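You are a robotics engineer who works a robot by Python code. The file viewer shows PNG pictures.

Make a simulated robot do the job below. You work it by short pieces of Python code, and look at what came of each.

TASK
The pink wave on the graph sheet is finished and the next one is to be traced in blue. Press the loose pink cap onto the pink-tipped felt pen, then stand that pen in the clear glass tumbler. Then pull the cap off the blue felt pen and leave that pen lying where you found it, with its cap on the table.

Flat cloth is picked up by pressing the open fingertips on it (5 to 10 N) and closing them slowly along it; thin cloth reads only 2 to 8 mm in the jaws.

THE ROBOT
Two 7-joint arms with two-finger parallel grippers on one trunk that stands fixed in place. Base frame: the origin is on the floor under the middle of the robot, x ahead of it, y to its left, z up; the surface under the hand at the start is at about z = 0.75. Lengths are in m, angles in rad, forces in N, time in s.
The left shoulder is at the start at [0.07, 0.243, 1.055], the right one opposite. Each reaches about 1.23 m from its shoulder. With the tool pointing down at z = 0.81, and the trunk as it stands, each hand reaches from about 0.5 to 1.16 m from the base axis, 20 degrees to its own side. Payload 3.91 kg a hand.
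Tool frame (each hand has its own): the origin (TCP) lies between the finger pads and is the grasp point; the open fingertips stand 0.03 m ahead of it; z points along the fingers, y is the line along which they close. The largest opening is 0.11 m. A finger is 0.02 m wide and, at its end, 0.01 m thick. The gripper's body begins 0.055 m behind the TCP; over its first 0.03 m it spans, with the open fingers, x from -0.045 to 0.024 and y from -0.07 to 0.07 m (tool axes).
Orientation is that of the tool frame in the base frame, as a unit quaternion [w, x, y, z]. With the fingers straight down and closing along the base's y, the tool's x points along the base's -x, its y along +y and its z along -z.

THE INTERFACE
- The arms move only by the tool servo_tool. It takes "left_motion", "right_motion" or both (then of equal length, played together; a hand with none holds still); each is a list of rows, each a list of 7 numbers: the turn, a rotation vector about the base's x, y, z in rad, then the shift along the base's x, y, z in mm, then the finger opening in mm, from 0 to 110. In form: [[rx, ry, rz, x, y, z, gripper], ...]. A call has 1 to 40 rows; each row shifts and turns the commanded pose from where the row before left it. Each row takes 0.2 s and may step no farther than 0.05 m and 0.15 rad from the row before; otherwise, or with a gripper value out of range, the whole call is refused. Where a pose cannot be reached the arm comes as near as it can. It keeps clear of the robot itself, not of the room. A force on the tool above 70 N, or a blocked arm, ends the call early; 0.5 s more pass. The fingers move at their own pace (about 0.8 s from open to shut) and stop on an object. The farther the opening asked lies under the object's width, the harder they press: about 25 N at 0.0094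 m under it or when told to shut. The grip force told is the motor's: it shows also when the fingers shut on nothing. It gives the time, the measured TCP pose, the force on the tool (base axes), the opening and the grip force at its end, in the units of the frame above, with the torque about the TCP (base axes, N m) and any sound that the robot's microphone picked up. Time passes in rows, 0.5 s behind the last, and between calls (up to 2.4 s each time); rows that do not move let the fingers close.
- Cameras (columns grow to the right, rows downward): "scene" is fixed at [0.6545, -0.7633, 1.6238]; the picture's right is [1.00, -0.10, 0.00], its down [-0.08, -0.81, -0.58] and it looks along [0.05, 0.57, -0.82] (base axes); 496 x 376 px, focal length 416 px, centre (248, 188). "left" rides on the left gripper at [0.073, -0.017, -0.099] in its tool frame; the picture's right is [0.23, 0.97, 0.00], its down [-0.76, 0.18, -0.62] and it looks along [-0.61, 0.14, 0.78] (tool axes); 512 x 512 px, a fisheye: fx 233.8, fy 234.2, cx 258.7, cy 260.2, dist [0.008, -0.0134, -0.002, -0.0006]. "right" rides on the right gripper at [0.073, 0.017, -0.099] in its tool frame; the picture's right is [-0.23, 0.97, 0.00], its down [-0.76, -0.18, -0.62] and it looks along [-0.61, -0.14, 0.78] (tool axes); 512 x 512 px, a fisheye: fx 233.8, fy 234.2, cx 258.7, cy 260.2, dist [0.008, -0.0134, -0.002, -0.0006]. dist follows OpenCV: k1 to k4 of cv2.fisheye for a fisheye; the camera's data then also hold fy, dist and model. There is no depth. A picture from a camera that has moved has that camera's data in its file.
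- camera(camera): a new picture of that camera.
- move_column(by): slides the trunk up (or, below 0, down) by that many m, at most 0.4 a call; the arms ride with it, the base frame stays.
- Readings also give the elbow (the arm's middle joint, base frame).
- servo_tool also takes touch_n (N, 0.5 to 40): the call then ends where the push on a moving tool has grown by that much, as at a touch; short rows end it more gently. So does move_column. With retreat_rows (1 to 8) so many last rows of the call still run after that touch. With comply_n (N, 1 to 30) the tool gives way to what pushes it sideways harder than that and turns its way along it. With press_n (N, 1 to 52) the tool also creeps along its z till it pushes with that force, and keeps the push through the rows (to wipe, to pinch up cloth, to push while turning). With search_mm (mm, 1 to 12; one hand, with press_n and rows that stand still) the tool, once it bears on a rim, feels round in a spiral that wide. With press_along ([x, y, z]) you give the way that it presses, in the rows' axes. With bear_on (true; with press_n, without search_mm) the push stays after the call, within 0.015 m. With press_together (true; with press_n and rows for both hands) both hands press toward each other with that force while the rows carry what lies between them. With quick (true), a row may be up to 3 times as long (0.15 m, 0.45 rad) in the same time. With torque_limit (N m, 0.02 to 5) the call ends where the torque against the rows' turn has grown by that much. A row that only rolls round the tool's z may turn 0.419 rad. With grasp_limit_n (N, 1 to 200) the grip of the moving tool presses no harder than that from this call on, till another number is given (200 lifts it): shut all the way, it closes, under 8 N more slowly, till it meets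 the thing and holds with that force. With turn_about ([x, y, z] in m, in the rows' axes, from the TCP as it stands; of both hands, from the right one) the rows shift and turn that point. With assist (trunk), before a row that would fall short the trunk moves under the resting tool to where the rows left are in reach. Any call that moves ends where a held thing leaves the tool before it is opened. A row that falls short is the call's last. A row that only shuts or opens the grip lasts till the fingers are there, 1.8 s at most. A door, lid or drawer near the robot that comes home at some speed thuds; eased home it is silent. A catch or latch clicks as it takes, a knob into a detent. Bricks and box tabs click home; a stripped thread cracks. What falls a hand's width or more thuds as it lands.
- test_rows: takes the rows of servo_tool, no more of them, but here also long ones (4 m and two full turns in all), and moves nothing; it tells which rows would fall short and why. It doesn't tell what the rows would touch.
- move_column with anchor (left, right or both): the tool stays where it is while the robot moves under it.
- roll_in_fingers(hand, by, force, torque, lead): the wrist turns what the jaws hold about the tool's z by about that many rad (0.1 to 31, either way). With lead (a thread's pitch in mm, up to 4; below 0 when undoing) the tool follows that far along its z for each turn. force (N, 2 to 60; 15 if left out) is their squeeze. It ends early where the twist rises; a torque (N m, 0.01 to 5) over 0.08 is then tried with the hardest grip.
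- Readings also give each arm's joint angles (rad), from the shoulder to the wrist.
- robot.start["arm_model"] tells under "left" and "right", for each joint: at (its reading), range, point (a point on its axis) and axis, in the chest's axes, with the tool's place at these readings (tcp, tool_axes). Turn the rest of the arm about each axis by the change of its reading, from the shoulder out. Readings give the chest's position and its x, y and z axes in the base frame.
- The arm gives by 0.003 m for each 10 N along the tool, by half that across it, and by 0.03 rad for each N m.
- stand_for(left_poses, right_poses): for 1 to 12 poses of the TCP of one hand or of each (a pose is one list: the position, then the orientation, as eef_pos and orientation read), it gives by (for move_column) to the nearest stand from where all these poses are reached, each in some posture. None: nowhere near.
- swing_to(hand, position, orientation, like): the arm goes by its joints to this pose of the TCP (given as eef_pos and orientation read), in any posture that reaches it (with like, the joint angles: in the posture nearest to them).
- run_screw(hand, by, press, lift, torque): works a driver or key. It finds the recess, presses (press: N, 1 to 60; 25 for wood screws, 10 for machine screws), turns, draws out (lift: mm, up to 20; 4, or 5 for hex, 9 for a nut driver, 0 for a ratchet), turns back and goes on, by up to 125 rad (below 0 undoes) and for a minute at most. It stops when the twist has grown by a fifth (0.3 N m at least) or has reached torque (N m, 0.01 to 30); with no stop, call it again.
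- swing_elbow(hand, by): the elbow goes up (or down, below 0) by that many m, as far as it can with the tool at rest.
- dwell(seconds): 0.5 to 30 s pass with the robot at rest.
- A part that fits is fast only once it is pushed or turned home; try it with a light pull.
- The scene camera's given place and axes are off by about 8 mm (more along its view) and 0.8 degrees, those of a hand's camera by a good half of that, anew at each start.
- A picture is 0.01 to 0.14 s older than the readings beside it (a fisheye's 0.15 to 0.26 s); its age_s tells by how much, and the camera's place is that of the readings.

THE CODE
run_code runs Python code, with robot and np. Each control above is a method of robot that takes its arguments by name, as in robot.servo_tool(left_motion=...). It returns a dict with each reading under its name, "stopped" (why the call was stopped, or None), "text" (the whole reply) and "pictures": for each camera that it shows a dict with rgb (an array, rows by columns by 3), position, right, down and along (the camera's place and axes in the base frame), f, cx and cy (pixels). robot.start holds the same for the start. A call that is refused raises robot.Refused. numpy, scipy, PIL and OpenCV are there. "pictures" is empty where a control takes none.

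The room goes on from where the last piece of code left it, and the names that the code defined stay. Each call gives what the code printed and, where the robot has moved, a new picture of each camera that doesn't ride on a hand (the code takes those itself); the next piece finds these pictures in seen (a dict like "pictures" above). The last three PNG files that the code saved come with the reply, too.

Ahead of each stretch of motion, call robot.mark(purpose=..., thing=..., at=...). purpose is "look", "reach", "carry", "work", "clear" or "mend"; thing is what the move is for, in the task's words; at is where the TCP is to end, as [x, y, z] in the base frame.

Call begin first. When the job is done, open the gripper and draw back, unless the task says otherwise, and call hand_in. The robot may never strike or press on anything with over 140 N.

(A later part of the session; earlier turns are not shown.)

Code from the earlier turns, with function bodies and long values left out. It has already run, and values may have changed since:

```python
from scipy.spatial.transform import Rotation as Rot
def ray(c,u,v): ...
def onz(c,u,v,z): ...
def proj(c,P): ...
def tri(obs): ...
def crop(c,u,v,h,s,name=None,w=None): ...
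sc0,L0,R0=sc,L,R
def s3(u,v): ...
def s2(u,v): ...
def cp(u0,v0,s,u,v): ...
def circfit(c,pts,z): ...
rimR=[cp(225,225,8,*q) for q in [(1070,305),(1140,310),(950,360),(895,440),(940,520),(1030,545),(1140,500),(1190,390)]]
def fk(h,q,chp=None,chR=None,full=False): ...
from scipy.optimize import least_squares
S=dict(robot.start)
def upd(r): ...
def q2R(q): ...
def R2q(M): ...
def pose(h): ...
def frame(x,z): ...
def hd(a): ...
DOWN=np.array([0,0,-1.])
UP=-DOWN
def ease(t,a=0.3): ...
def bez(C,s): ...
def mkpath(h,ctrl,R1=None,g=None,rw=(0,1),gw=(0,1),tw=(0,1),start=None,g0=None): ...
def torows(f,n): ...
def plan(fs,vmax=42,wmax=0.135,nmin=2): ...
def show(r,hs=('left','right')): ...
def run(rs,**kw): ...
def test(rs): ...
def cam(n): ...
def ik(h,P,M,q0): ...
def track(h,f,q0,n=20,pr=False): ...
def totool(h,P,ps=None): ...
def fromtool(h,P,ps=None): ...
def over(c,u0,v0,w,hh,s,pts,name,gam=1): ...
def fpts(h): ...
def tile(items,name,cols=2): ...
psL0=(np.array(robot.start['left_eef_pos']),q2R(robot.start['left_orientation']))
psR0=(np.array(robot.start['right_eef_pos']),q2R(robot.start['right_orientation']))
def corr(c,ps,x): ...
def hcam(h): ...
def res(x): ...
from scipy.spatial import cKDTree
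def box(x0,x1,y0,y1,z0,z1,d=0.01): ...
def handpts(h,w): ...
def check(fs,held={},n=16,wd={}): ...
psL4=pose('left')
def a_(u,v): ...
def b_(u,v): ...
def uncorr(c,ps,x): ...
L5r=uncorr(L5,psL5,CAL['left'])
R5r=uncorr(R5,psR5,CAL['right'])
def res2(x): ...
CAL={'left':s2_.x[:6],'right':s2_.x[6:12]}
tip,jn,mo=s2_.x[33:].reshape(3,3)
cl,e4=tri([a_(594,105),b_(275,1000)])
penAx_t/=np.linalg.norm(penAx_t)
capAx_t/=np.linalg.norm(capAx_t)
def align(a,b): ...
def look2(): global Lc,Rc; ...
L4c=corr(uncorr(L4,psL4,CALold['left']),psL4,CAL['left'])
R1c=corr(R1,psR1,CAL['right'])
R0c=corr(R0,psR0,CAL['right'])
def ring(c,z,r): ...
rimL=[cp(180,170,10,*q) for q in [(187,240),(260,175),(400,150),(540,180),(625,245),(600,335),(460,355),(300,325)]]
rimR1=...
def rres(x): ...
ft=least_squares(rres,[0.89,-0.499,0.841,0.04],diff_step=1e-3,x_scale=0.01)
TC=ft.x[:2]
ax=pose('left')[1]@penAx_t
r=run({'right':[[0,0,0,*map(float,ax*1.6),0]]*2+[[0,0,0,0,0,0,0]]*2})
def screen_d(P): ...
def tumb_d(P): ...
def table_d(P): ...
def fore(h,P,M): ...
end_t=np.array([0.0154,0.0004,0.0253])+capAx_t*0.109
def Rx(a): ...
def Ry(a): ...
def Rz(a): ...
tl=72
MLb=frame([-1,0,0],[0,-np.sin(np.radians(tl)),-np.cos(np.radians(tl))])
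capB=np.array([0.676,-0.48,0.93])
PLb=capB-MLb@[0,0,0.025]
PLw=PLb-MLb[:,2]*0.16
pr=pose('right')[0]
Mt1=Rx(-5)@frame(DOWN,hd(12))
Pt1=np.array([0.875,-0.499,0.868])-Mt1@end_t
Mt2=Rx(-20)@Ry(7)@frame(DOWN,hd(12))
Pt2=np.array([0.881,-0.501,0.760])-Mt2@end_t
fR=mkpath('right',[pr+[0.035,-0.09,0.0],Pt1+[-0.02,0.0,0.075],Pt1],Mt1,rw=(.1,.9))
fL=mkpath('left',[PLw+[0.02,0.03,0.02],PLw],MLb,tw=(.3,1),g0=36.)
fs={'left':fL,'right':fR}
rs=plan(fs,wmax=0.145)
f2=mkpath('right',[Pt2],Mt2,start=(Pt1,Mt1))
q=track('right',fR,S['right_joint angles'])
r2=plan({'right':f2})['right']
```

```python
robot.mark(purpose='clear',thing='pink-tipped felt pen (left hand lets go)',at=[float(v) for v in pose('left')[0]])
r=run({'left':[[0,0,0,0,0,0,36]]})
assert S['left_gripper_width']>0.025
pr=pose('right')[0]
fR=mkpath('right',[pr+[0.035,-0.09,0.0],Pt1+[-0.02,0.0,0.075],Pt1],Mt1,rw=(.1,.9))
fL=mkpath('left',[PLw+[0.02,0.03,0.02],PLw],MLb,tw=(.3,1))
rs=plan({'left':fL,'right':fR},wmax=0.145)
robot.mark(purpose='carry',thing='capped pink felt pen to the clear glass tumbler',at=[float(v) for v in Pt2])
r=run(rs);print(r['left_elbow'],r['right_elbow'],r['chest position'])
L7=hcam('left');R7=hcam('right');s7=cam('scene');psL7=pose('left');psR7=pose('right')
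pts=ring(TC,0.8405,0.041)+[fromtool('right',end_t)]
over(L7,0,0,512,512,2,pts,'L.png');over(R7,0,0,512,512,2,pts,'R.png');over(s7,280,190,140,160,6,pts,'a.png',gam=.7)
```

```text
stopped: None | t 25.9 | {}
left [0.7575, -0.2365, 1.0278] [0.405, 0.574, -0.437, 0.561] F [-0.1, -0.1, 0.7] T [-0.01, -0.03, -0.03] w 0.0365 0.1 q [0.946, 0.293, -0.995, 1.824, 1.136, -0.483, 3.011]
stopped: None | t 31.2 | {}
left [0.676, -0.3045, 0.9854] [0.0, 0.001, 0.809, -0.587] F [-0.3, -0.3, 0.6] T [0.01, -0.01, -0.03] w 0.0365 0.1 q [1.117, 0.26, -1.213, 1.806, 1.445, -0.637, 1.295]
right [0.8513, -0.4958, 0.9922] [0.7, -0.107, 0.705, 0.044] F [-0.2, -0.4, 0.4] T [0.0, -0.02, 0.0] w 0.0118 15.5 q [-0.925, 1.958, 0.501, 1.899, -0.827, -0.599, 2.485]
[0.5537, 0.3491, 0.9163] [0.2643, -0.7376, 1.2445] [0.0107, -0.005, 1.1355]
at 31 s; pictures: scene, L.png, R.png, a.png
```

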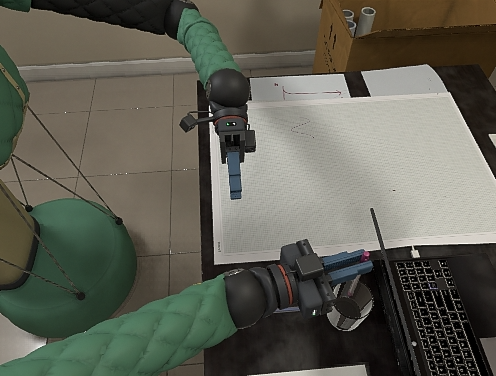

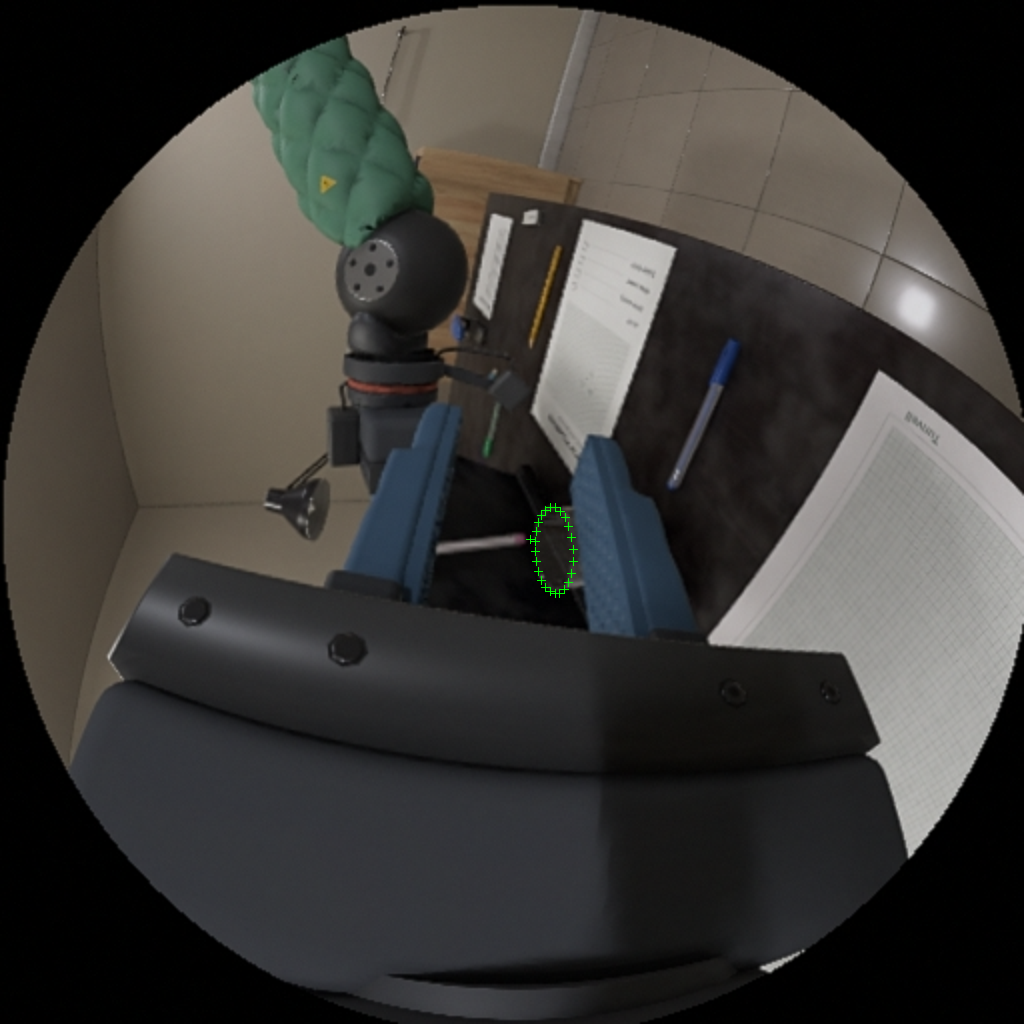

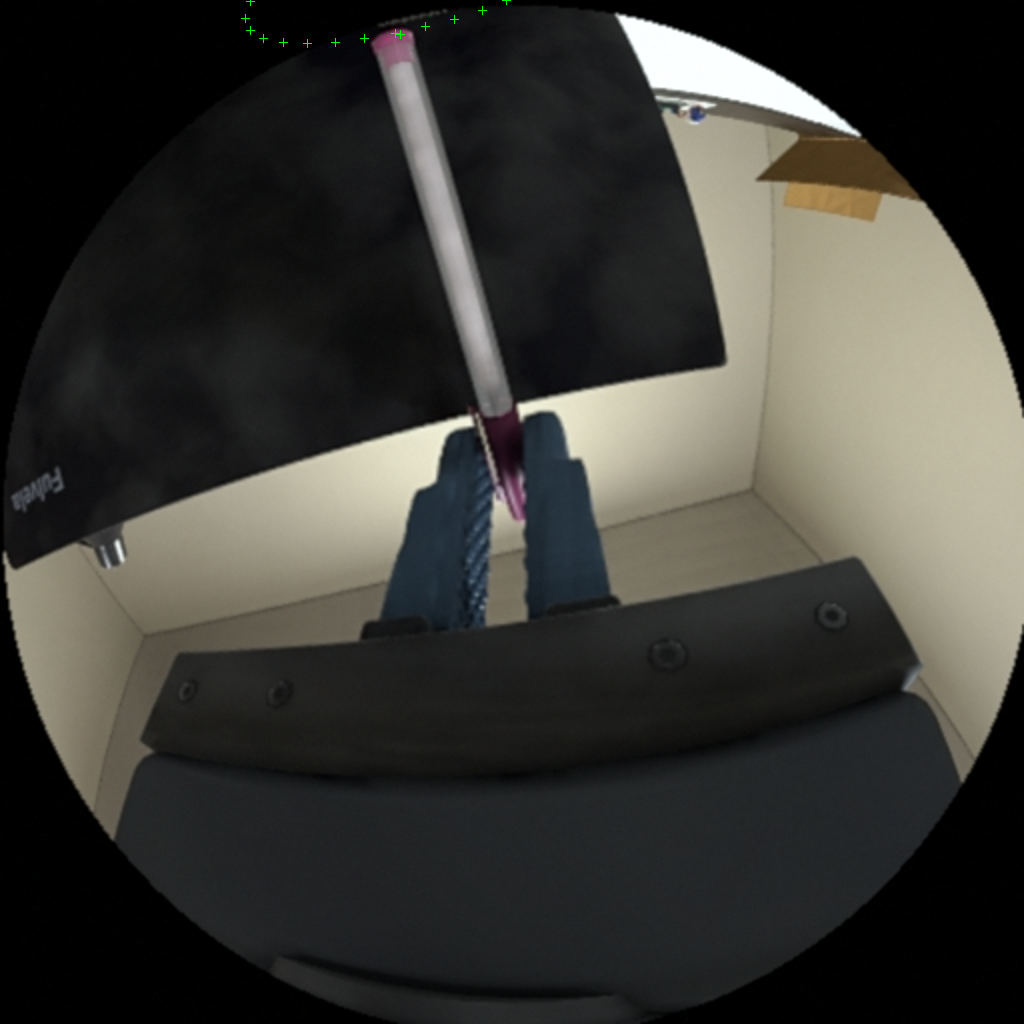

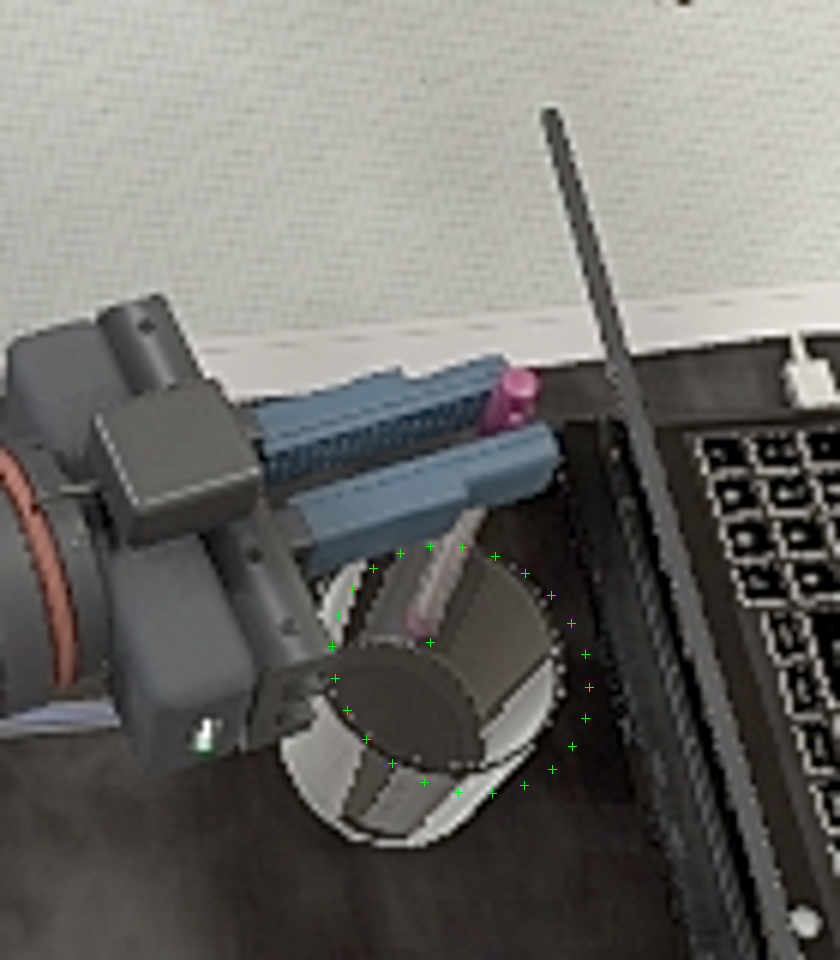

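```python
Pt2h=Pt2+[0,0,0.014]
f2=mkpath('right',[Pt2h+[-0.016,-0.016,0.05],Pt2h],Mt2,rw=(0.15,1))
for t in np.linspace(0,1,8):
    P,M,_=f2(t);e=P+M@end_t;a=-M@capAx_t;k=(0.8405-e[2])/a[2];print(e.round(3),(e+a*max(k,0))[:2]-TC,round(screen_d(handpts('right',12)@M.T+P),3))
rs=plan({'right':f2},vmax=22)
r=run(rs)
r=run({'right':[[0,0,0,0,0,-2,0]]*11},touch_n=2);print([l for l in r['text'].split('\n') if 'heard' in l])
print('pen end',fromtool('right',end_t),r['right_elbow'])
L8=hcam('left');R8=hcam('right');s8=cam('scene')
pts=ring(TC,0.8405,0.041)+[fromtool('right',end_t)]
over(L8,180,170,190,160,5,pts,'L.png',gam=.6);over(R8,0,0,512,512,2,pts,'R.png');over(s8,280,220,140,130,6,[],'a.png',gam=.7)
```

```text
[ 0.875 -0.499  0.868] [-0.0156 -0.0007] 0.022
[ 0.875 -0.497  0.863] [-0.0149  0.0007] 0.021
[ 0.877 -0.495  0.848] [-0.0137  0.0031] 0.021
[ 0.877 -0.495  0.828] [-0.0125  0.0045] 0.025
[ 0.878 -0.497  0.809] [-0.0099  0.0074] 0.027
[ 0.88  -0.498  0.791] [-0.0055  0.0127] 0.029
[ 0.881 -0.5    0.778] [-0.0014  0.0175] 0.03
[ 0.881 -0.501  0.774] [0.0002 0.0194] 0.031
stopped: None | t 33.1 | {}
right [0.8729, -0.4654, 0.8956] [0.637, -0.182, 0.747, -0.054] F [-1.1, 0.6, -0.6] T [0.0, -0.03, 0.01] w 0.0118 15.5 q [-1.021, 2.169, 0.398, 1.85, -0.639, -0.705, 2.26]
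stopped: stopped in row 9 (right hand): the force on the tool changed by as much as was asked; the commanded pose now lies on the row's line, as far along as the tool got | t 35.4 | {}
right [0.8732, -0.4652, 0.8805] [0.637, -0.182, 0.747, -0.054] F [0.1, 0.6, 2.4] T [-0.05, -0.01, -0.05] w 0.0118 15.2 q [-1.056, 2.169, 0.412, 1.838, -0.654, -0.717, 2.267]
[]
pen end [ 0.8811 -0.501   0.7591] [0.3661, -0.6797, 1.2627]
at 35 s; pictures: scene, L.png, R.png, a.png
```

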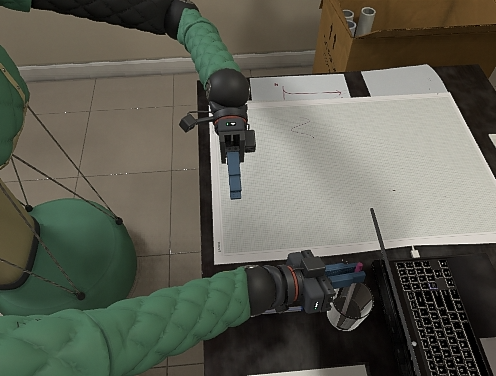

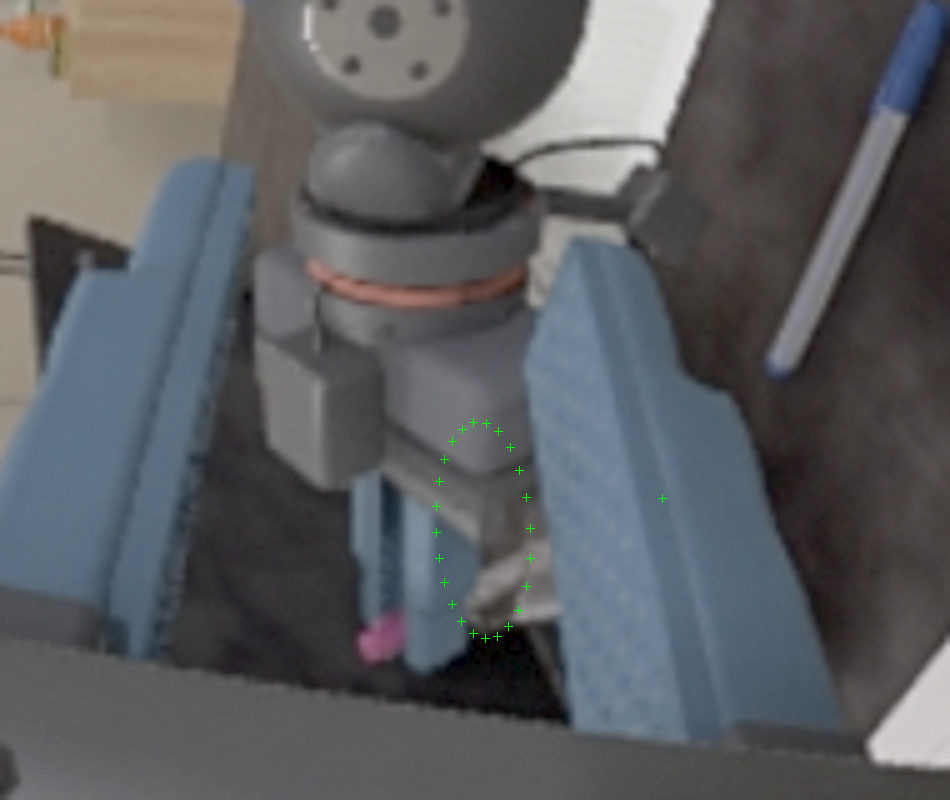

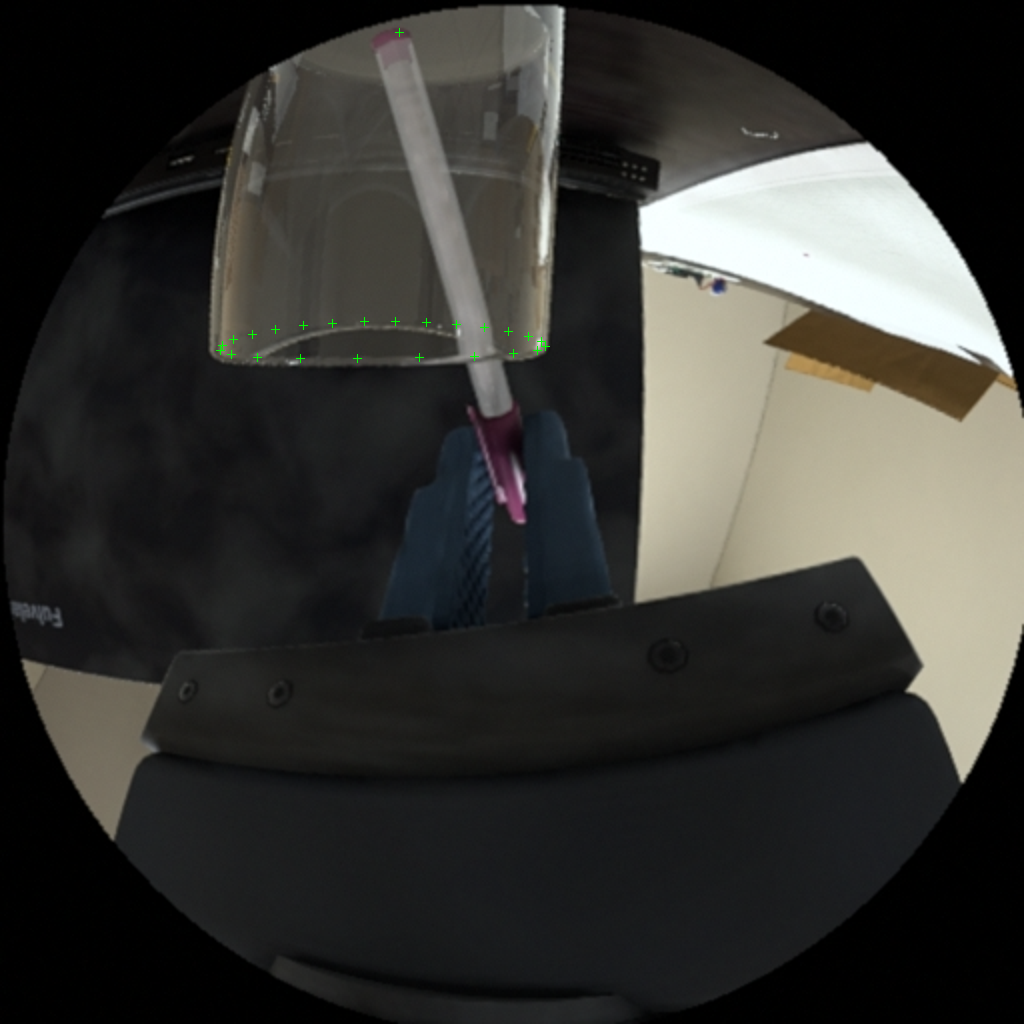

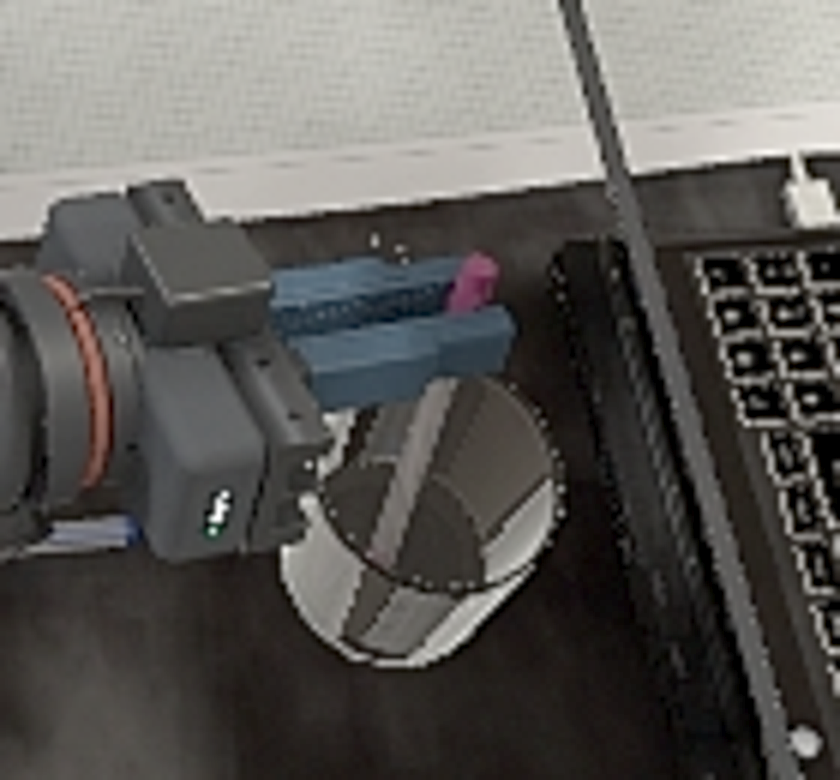

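```python
for nm,q in [('cap end',(97,130)),('mouth',(450,277)),('end',(1175,702))]: print('blue',nm,onz(R1c,*cp(245,85,7,*q),.7555))
print(onz(L7,*s2(734,341),.7555),onz(L7,*s2(717,384),.7555),onz(L7,*s2(672,488),.7555))
RB=frame([-1,0,0],DOWN);gB=np.array([0.762,-0.4797,0.7805]);hB=gB+[0,0,0.045]
pr,Mr=pose('right')
def mkpath2(h,ctrl,Rs,g=None,rw=(0,1),gw=(0,1),start=None,g0=None):
    f=mkpath(h,ctrl,None,g,gw=gw,start=start,g0=g0);M0=f(0)[1];vs=[Rot.from_matrix(M@M0.T).as_rotvec() for M in [M0]+Rs]
    def f2(t):
        P,_,g_=f(t);u=float(ease((t-rw[0])/(rw[1]-rw[0])));return P,Rot.from_rotvec(bez(vs,u)).as_matrix()@M0,g_
    return f2
Mmid=Rz(-22)@Ry(42)@frame(DOWN,hd(0))
fR=mkpath2('right',[pr+[-0.085,-0.018,0.02],hB+[0,-0.01,0.07],hB],[Mmid,RB],g=30,g0=38.,rw=(.12,.97),gw=(.5,.9))
check({'right':fR},n=12)
track('right',fR,S['right_joint angles'],n=14,pr=True)
rs=plan({'right':fR},wmax=0.14);print(len(rs['right']));test(rs);
```

```text
blue cap end [ 0.6573 -0.4798  0.7555]
blue mouth [ 0.6956 -0.4801  0.7555]
blue end [ 0.8023 -0.4799  0.7555]
[ 0.6585 -0.4807  0.7555] [ 0.6969 -0.4796  0.7555] [ 0.8    -0.4767  0.7555]
 0 | r [ 0.873 -0.465  0.88 ] zmin 0.788 scr 0.032 tum 0.020 | hands 0.092
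 1 | r [ 0.871 -0.466  0.881] zmin 0.788 scr 0.034 tum 0.020 | hands 0.091
 2 | r [ 0.863 -0.467  0.883] zmin 0.791 scr 0.041 tum 0.021 | hands 0.088
 3 | r [ 0.85  -0.47   0.886] zmin 0.799 scr 0.053 tum 0.023 | hands 0.079
 4 | r [ 0.833 -0.474  0.889] zmin 0.814 scr 0.072 tum 0.026 | hands 0.067
 5 | r [ 0.814 -0.478  0.891] zmin 0.836 scr 0.095 tum 0.030 | hands 0.059
 6 | r [ 0.795 -0.481  0.89 ] zmin 0.860 scr 0.116 tum 0.043 | hands 0.058
 7 | r [ 0.778 -0.484  0.882] zmin 0.850 scr 0.128 tum 0.050 | hands 0.058
 8 | r [ 0.768 -0.484  0.867] zmin 0.833 scr 0.129 tum 0.060 | hands 0.062
 9 | r [ 0.763 -0.483  0.849] zmin 0.816 scr 0.122 tum 0.069 | hands 0.067
10 | r [ 0.762 -0.481  0.836] zmin 0.804 scr 0.108 tum 0.072 | hands 0.075
11 | r [ 0.762 -0.48   0.828] zmin 0.797 scr 0.095 tum 0.060 | hands 0.082
12 | r [ 0.762 -0.48   0.826] zmin 0.794 scr 0.092 tum 0.057 | hands 0.084
1 [-1.08  2.18  0.42  1.81 -0.67 -0.71  2.29] 0.0
2 [-1.07  2.17  0.42  1.83 -0.66 -0.71  2.28] 0.0
3 [-1.04  2.17  0.39  1.86 -0.59 -0.72  2.25] 0.0
4 [-0.98  2.18  0.34  1.9  -0.43 -0.72  2.22] 0.0
5 [-0.9   2.23  0.27  1.95 -0.22 -0.72  2.19] 0.0
6 [-0.82  2.31  0.18  1.98  0.03 -0.67  2.19] 0.0
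7 [-0.76  2.42  0.08  1.99  0.25 -0.56  2.19] 0.0
8 [-0.73  2.56 -0.02  1.98  0.43 -0.4   2.2 ] 0.0
9 [-0.73  2.57 -0.01  1.94  0.98 -0.3   1.69] 0.001
10 [-0.78  2.42  0.14  1.88  1.59 -0.48  0.99] 0.001
11 [-0.85  2.36  0.25  1.8   1.83 -0.66  0.69] 0.0
12 [-0.9   2.34  0.32  1.74  1.95 -0.78  0.54] 0.0
13 [-0.93  2.34  0.35  1.71  2.01 -0.84  0.47] 0.0
14 [-0.94  2.34  0.35  1.71  2.02 -0.85  0.46] 0.0
right [-0.94  2.34  0.35  1.71  2.02 -0.85  0.46] err 0.001 elbow [ 0.4  -0.62  1.33] wrist [ 0.76 -0.48  1.02]
19
every row is in reach
at 35 s; pictures: scene
```

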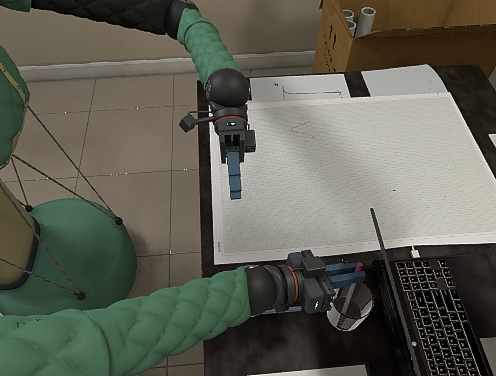

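```python
robot.mark(purpose='clear',thing='pink felt pen in the tumbler',at=[0.83,-0.474,0.889])
r=run({'right':[[0,0,0,0,0,0,g] for g in (14,20,28,38,38)]});print([l for l in r['text'].split('\n') if 'heard' in l])
R9=hcam('right');over(R9,60,0,300,300,3,[],'b.png')
assert S['right_gripper_width']>0.03
pr,Mr=pose('right');Mmid=Rz(-28)@Ry(42)@frame(DOWN,hd(0))
fR=mkpath2('right',[pr+[-0.085,-0.022,0.02],hB+[0,-0.02,0.07],hB],[Mmid,RB],g=30,rw=(.12,.97),gw=(.5,.9))
rs=plan({'right':fR},wmax=0.135);t=test(rs)
assert 'every row is in reach' in t['text']
robot.mark(purpose='reach',thing='blue felt pen (barrel)',at=[float(v) for v in gB])
r=run(rs);print(r['right_elbow'],[l for l in r['text'].split('\n') if 'heard' in l])
R10=hcam('right');L10=hcam('left');psR10=pose('right')
over(R10,0,0,512,512,2,[[0.6573,-0.4798,0.7555],[0.6956,-0.4801,0.7555],[0.8023,-0.4799,0.7555]],'R.png');over(L10,0,0,512,512,2,[],'L.png')
```

```text
stopped: None | t 37.2 | {}
right [0.8727, -0.4656, 0.8807] [0.636, -0.181, 0.749, -0.054] F [0.3, -0.2, 0.9] T [0.04, 0.0, 0.01] w 0.0379 0.0 q [-1.054, 2.168, 0.414, 1.836, -0.654, -0.712, 2.269]
[]
every row is in reach
stopped: None | t 41.8 | {}
right [0.7626, -0.4801, 0.8261] [0.0, 0.0, 1.0, 0.002] F [0.1, -0.1, -0.7] T [0.01, 0.03, -0.02] w 0.0301 0.0 q [-0.902, 2.354, 0.312, 1.737, 2.033, -0.819, 0.468]
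[0.3953, -0.6179, 1.3511] []
at 42 s; pictures: scene, b.png, R.png, L.png
```

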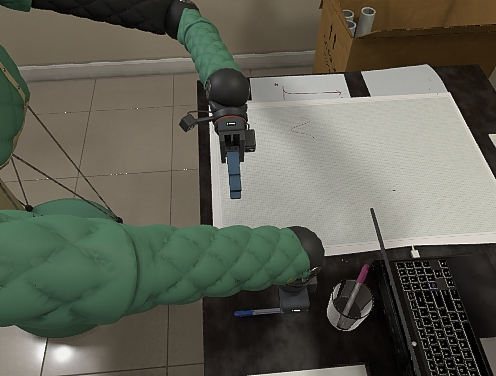

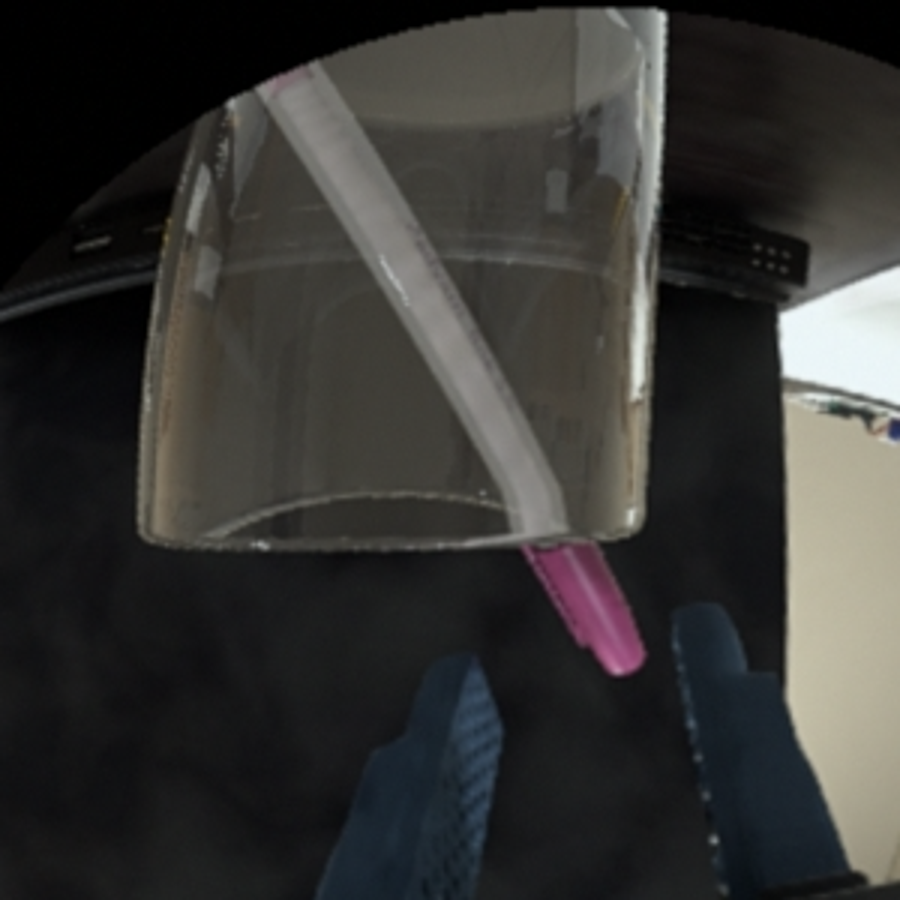

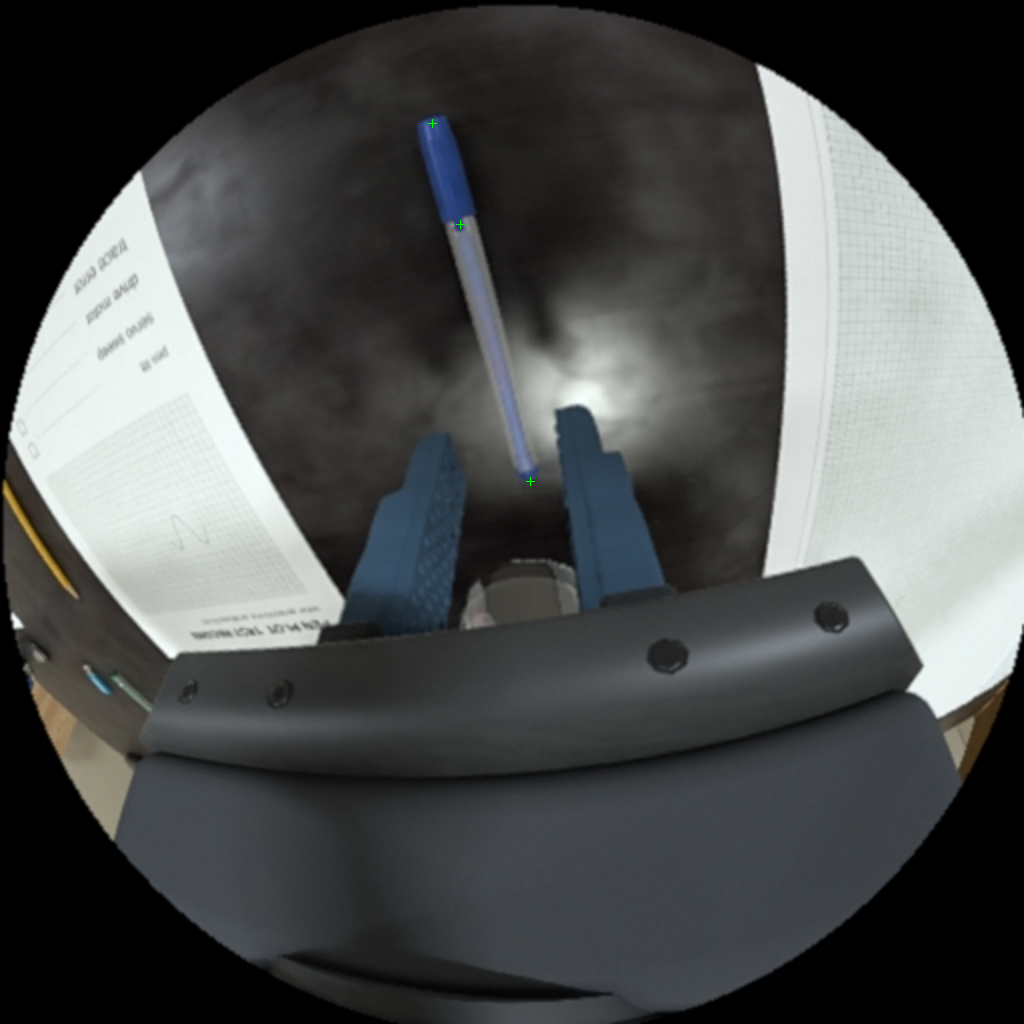

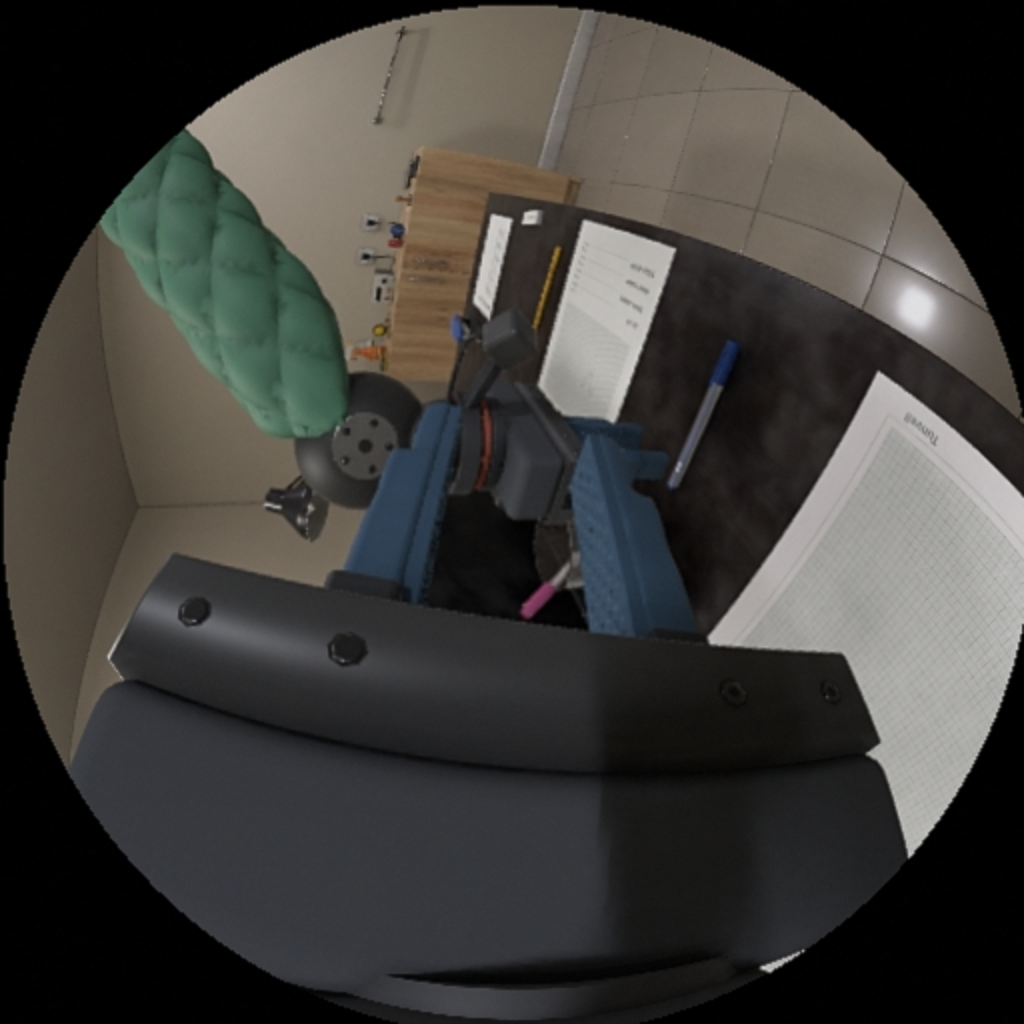

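```python
gB=np.array([0.762,-0.4795,0.781])
rs=plan({'right':mkpath('right',[gB],RB,g=26)},vmax=14)
robot.mark(purpose='reach',thing='blue felt pen (barrel)',at=[float(v) for v in gB])
r=run(rs)
r=run({'right':[[0,0,0,0,0,0,g] for g in (16,0,0)]})
R11=hcam('right');psR11=pose('right');PB0=psR11
over(R11,170,30,140,260,4,fpts('right'),'a.png',gam=.7)
```

```text
stopped: None | t 43.6 | {}
right [0.761, -0.4788, 0.7807] [0.0, 0.0, 1.0, 0.001] F [0.2, -0.2, 0.4] T [-0.01, 0.01, -0.02] w 0.0303 0.1 q [-0.979, 2.367, 0.318, 1.717, 2.004, -0.761, 0.487]
stopped: None | t 44.8 | {}
right [0.762, -0.479, 0.7813] [0.003, 0.0, 1.0, 0.003] F [0.7, 0.4, 2.5] T [0.02, -0.01, 0.03] w 0.0084 25.1 q [-0.977, 2.365, 0.316, 1.719, 2.0, -0.756, 0.489]
at 45 s; pictures: scene, a.png
```

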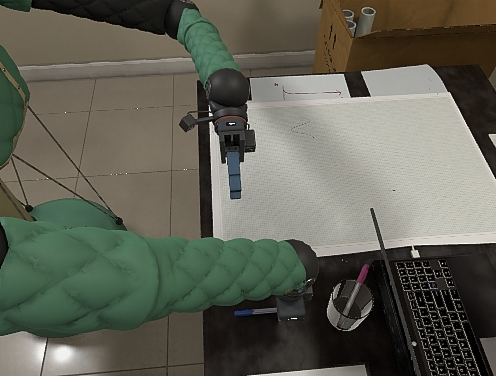

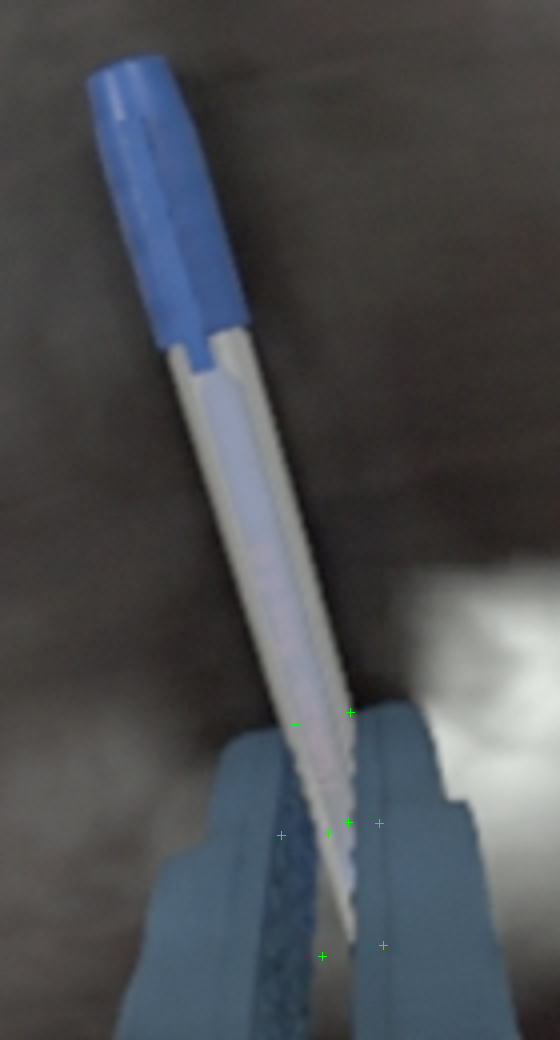

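```python
c1=totool('right',onz(R11,*cp(170,30,4,126,68),.7558));c2=totool('right',onz(R11,*cp(170,30,4,205,338),.7558));print('cap closed end, mouth',c1,c2)
cap_t=(c1+c2)/2
MRb=Rx(90-tl)@RB;capB=np.array([0.676,-0.47,0.92]);PRb=capB-MRb@cap_t
PLb=capB-MLb@np.array([0,0,0.024])-MRb[:,2]*0.0013;PLp=PLb-MLb[:,2]*0.035
pr=pose('right')[0]
fs={'right':mkpath('right',[pr+[0,0,0.07],PRb],MRb,rw=(.2,1)),'left':mkpath('left',[PLp],MLb,tw=(.25,1))}
check(fs,n=8);print(fore('left',PLb,MLb),fore('left',PLb+[-.05,0,0],MLb))
fin=mkpath('left',[PLb],MLb,start=(PLp,MLb));check({'left':fin,'right':mkpath('right',[PRb],MRb,start=(PRb,MRb))},n=1)
rs=plan(fs,vmax=30);print(len(rs['left']));t=test(rs)
assert 'every row is in reach' in t['text']
robot.mark(purpose='carry',thing='blue felt pen, its cap toward the left hand',at=[float(v) for v in PRb])
r=run(rs);print(r['left_elbow'],r['right_elbow'])
R12=hcam('right');L12=hcam('left');psR12=pose('right');psL12=pose('left')
pts=[fromtool('right',c1),fromtool('right',c2)]
over(R12,0,0,512,512,2,pts,'R.png');over(L12,180,130,160,160,6,pts,'L.png',gam=.7)
```

```text
cap closed end, mouth [ 0.1057 -0.0005  0.0249] [ 0.0675 -0.0005  0.0251]
 0 | l [ 0.675 -0.305  0.986] zmin 0.937 scr 0.226 tum 0.250 | r [ 0.762 -0.479  0.781] zmin 0.750 scr 0.094 tum 0.042 | hands 0.096
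 1 | l [ 0.675 -0.305  0.986] zmin 0.937 scr 0.226 tum 0.250 | r [ 0.762 -0.479  0.787] zmin 0.756 scr 0.093 tum 0.042 | hands 0.094
 2 | l [ 0.675 -0.305  0.986] zmin 0.937 scr 0.226 tum 0.250 | r [ 0.762 -0.479  0.805] zmin 0.774 scr 0.091 tum 0.046 | hands 0.090
 3 | l [ 0.675 -0.312  0.983] zmin 0.933 scr 0.222 tum 0.244 | r [ 0.762 -0.479  0.834] zmin 0.802 scr 0.094 tum 0.062 | hands 0.078
 4 | l [ 0.675 -0.333  0.974] zmin 0.924 scr 0.210 tum 0.229 | r [ 0.762 -0.479  0.863] zmin 0.830 scr 0.095 tum 0.076 | hands 0.061
 5 | l [ 0.676 -0.36   0.963] zmin 0.913 scr 0.199 tum 0.211 | r [ 0.762 -0.478  0.892] zmin 0.858 scr 0.095 tum 0.078 | hands 0.045
 6 | l [ 0.676 -0.386  0.952] zmin 0.902 scr 0.191 tum 0.196 | r [ 0.762 -0.478  0.92 ] zmin 0.886 scr 0.095 tum 0.088 | hands 0.047
 7 | l [ 0.676 -0.407  0.943] zmin 0.893 scr 0.187 tum 0.185 | r [ 0.763 -0.477  0.938] zmin 0.903 scr 0.095 tum 0.098 | hands 0.055
 8 | l [ 0.676 -0.414  0.939] zmin 0.890 scr 0.185 tum 0.182 | r [ 0.763 -0.477  0.944] zmin 0.909 scr 0.095 tum 0.102 | hands 0.048
0.10815109325278342 0.11067306814254159
 0 | l [ 0.676 -0.414  0.939] zmin 0.890 scr 0.185 tum 0.182 | r [ 0.763 -0.477  0.944] zmin 0.909 scr 0.095 tum 0.102 | hands 0.048
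 1 | l [ 0.676 -0.448  0.929] zmin 0.879 scr 0.181 tum 0.172 | r [ 0.763 -0.477  0.944] zmin 0.909 scr 0.095 tum 0.102 | hands 0.021
8
every row is in reach
stopped: None | t 46.9 | {}
right [0.761, -0.4769, 0.9426] [0.0, 0.001, 0.988, 0.156] F [0.1, -1.0, -1.7] T [0.01, 0.02, -0.01] w 0.0084 25.5 q [-0.792, 2.162, 0.468, 1.709, 2.278, -1.025, 0.257]
left [0.6769, -0.4143, 0.94] [0.0, 0.001, 0.809, -0.587] F [-0.1, 0.1, 0.2] T [-0.02, 0.0, -0.04] w 0.0365 0.0 q [1.093, 0.073, -1.267, 1.62, 1.37, -0.588, 1.276]
[0.5554, 0.2483, 0.8965] [0.3206, -0.6819, 1.3329]
at 47 s; pictures: scene, R.png, L.png
```

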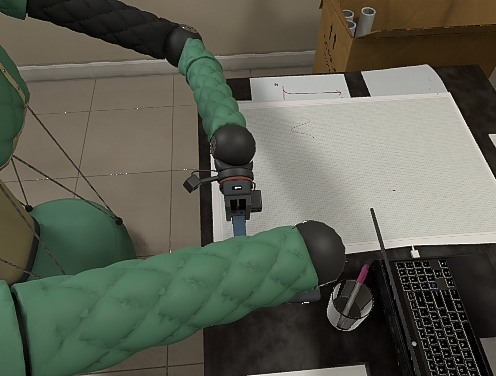

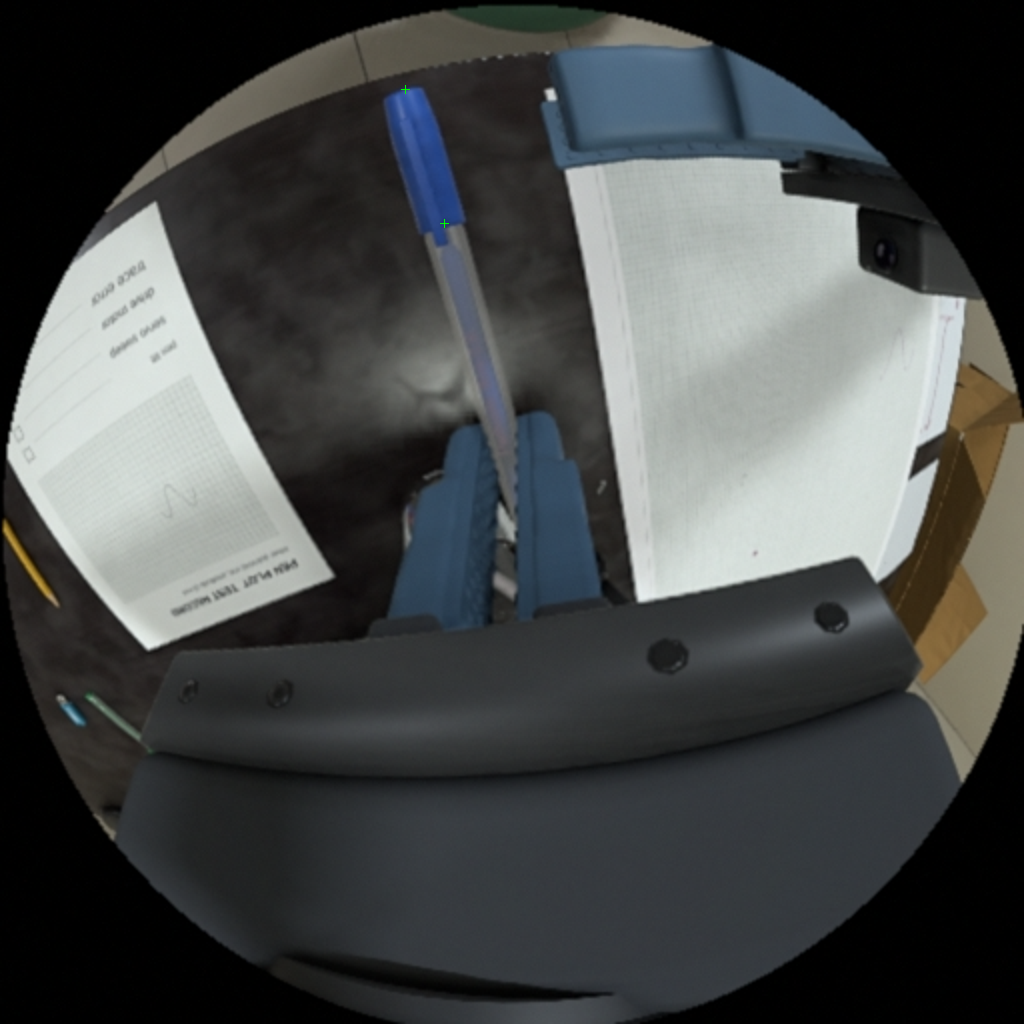

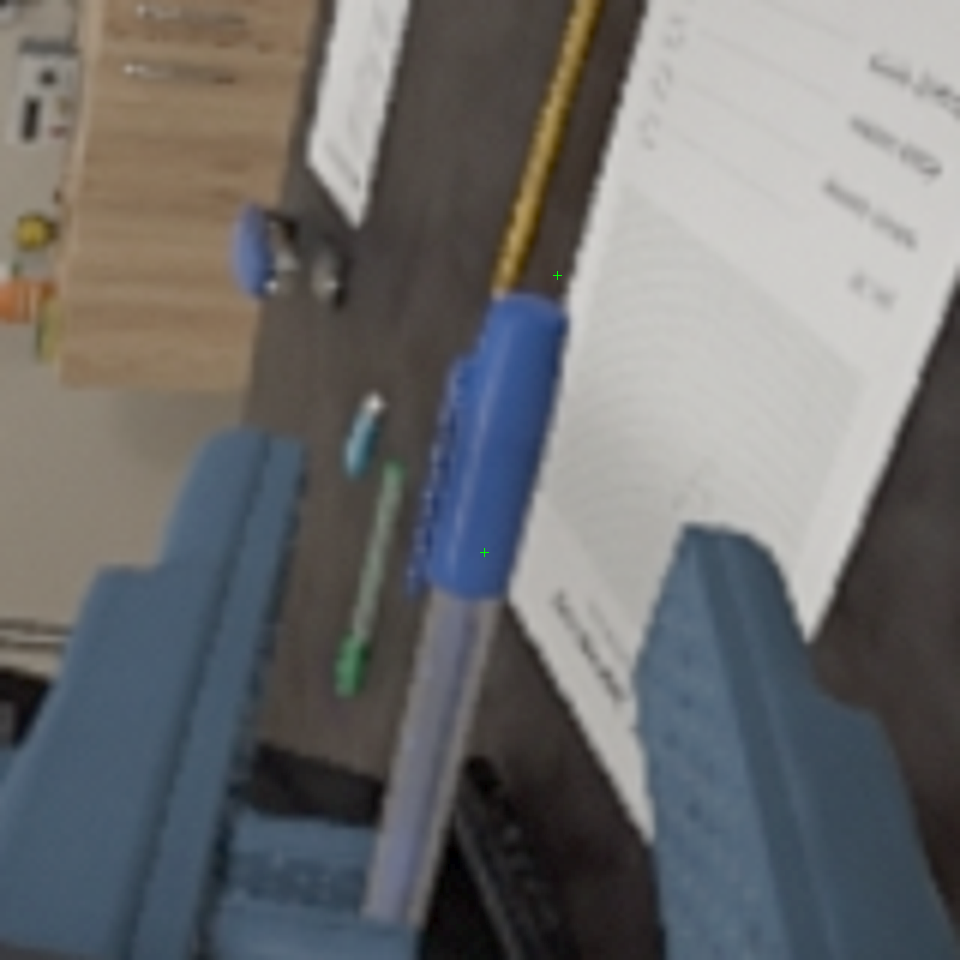

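```python
rr=robot.camera(camera='left');print([k for k in rr.keys()])
def campose(h,c):
    # tool pose implied by a raw hand picture, using the start picture's mounting
    c0,ps={'left':(L0,psL0),'right':(R0,psR0)}[h]
    A0=np.c_[c0['right'],c0['down'],c0['along']];A=np.c_[c['right'],c['down'],c['along']]
    M=Rot.from_matrix(A@A0.T@ps[1]).as_matrix();return c['position']-M@(ps[1].T@(c0['position']-ps[0])),M
lr=rr['pictures']['left'];rr_=cam('right')
pl=campose('left',lr);prr=campose('right',rr_);print(pl[0],prr[0],pose('left')[0],pose('right')[0])
A1,e1=tri([(L12,*cp(180,130,6,531,308)),(R12,*s2(404,94))]);A2,e2=tri([(L12,*cp(180,130,6,468,585)),(R12,*s2(444,228))])
print(A1,e1,A2,e2);print(totool('left',A1,pl),totool('left',A2,pl));print(totool('right',A1,prr),totool('right',A2,prr))
```

```text
['stopped', 'text', 'taken', 'pictures']
[ 0.6767 -0.4123  0.9424] [ 0.7619 -0.4779  0.9424] [ 0.6769 -0.4143  0.94  ] [ 0.761  -0.4769  0.9426]
[ 0.6585 -0.4699  0.9212] [array([-0.1936, -1.9105]), array([1.7172, 1.8442])] [ 0.6964 -0.4691  0.92  ] [array([ 0.3044, -2.2008]), array([2.5173, 2.2199])]
[0.018  0.0024 0.0614] [-0.0199  0.0037  0.0609]
[0.1034 0.0011 0.0228] [0.0656 0.0015 0.0241]
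at 47 s; pictures: none, as the robot has not moved
```

```python
pl5=campose('left',L5r);pr5=campose('right',R5r)
print('pink pen when held, left frame',totool('left',tip,pl5),totool('left',jn,pl5))
print('pink cap when held, right frame',totool('right',mo,pr5),totool('right',cl,pr5))
pl12=campose('left',uncorr(L12,psL12,CAL['left']));pr12=campose('right',uncorr(R12,psR12,CAL['right']));print(pl12[0],pr12[0])
print('blue cap, left frame',totool('left',A1,pl12),totool('left',A2,pl12))
for nm,q in [('tipL',(305,445)),('tipR',(686,524))]:
    d=pl12[1].T@ray(L12,*cp(180,130,6,*q));o=totool('left',L12['position'],pl12);k=(0.0093-o[0])/d[0];print(nm,o+k*d)
for i in range(3):
    c=cam('left');print(campose('left',c)[0])
```

```text
pink pen when held, left frame [0.0627 0.0009 0.0297] [0.037  0.0014 0.0296]
pink cap when held, right frame [0.0157 0.0015 0.0229] [-0.0226  0.      0.0231]
[ 0.6767 -0.4123  0.9424] [ 0.7619 -0.4779  0.9424]
blue cap, left frame [0.018  0.0024 0.0614] [-0.0199  0.0037  0.0609]
tipL [ 0.0093 -0.0189  0.0281]
tipR [0.0093 0.0198 0.028 ]
[ 0.6767 -0.4123  0.9424]
[ 0.6767 -0.4123  0.9424]
[ 0.6767 -0.4123  0.9424]
at 47 s; pictures: none, as the robot has not moved
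```

```python
pL_,ML_=pose('left');tgt=pL_+ML_@np.array([-0.0005,0.001,0.0362])
rs=plan({'left':mkpath('left',[tgt],None,g=28)},vmax=13)
robot.mark(purpose='reach',thing='cap of the blue felt pen',at=[float(v) for v in tgt])
r=run(rs);show(r,['right'])
R13=hcam('right');L13=hcam('left');psR13=pose('right');psL13=pose('left')
over(R13,160,10,150,150,6,[],'R.png',gam=.7);over(L13,190,170,130,130,7,[],'L.png',gam=.7)
```

```text
stopped: None | t 48.6 | {}
left [0.6767, -0.448, 0.9277] [-0.002, -0.003, 0.81, -0.586] F [0.4, -0.2, -0.1] T [0.04, 0.0, 0.02] w 0.0275 0.0 q [1.091, 0.016, -1.286, 1.552, 1.354, -0.569, 1.276]
stopped: None | t 48.6 | {}
right [0.761, -0.4774, 0.9428] [0.0, 0.001, 0.988, 0.155] F [0.3, 0.7, 0.0] T [0.03, 0.0, -0.01] w 0.0084 25.1 q [-0.792, 2.162, 0.468, 1.709, 2.278, -1.025, 0.257]
at 49 s; pictures: scene, R.png, L.png
```

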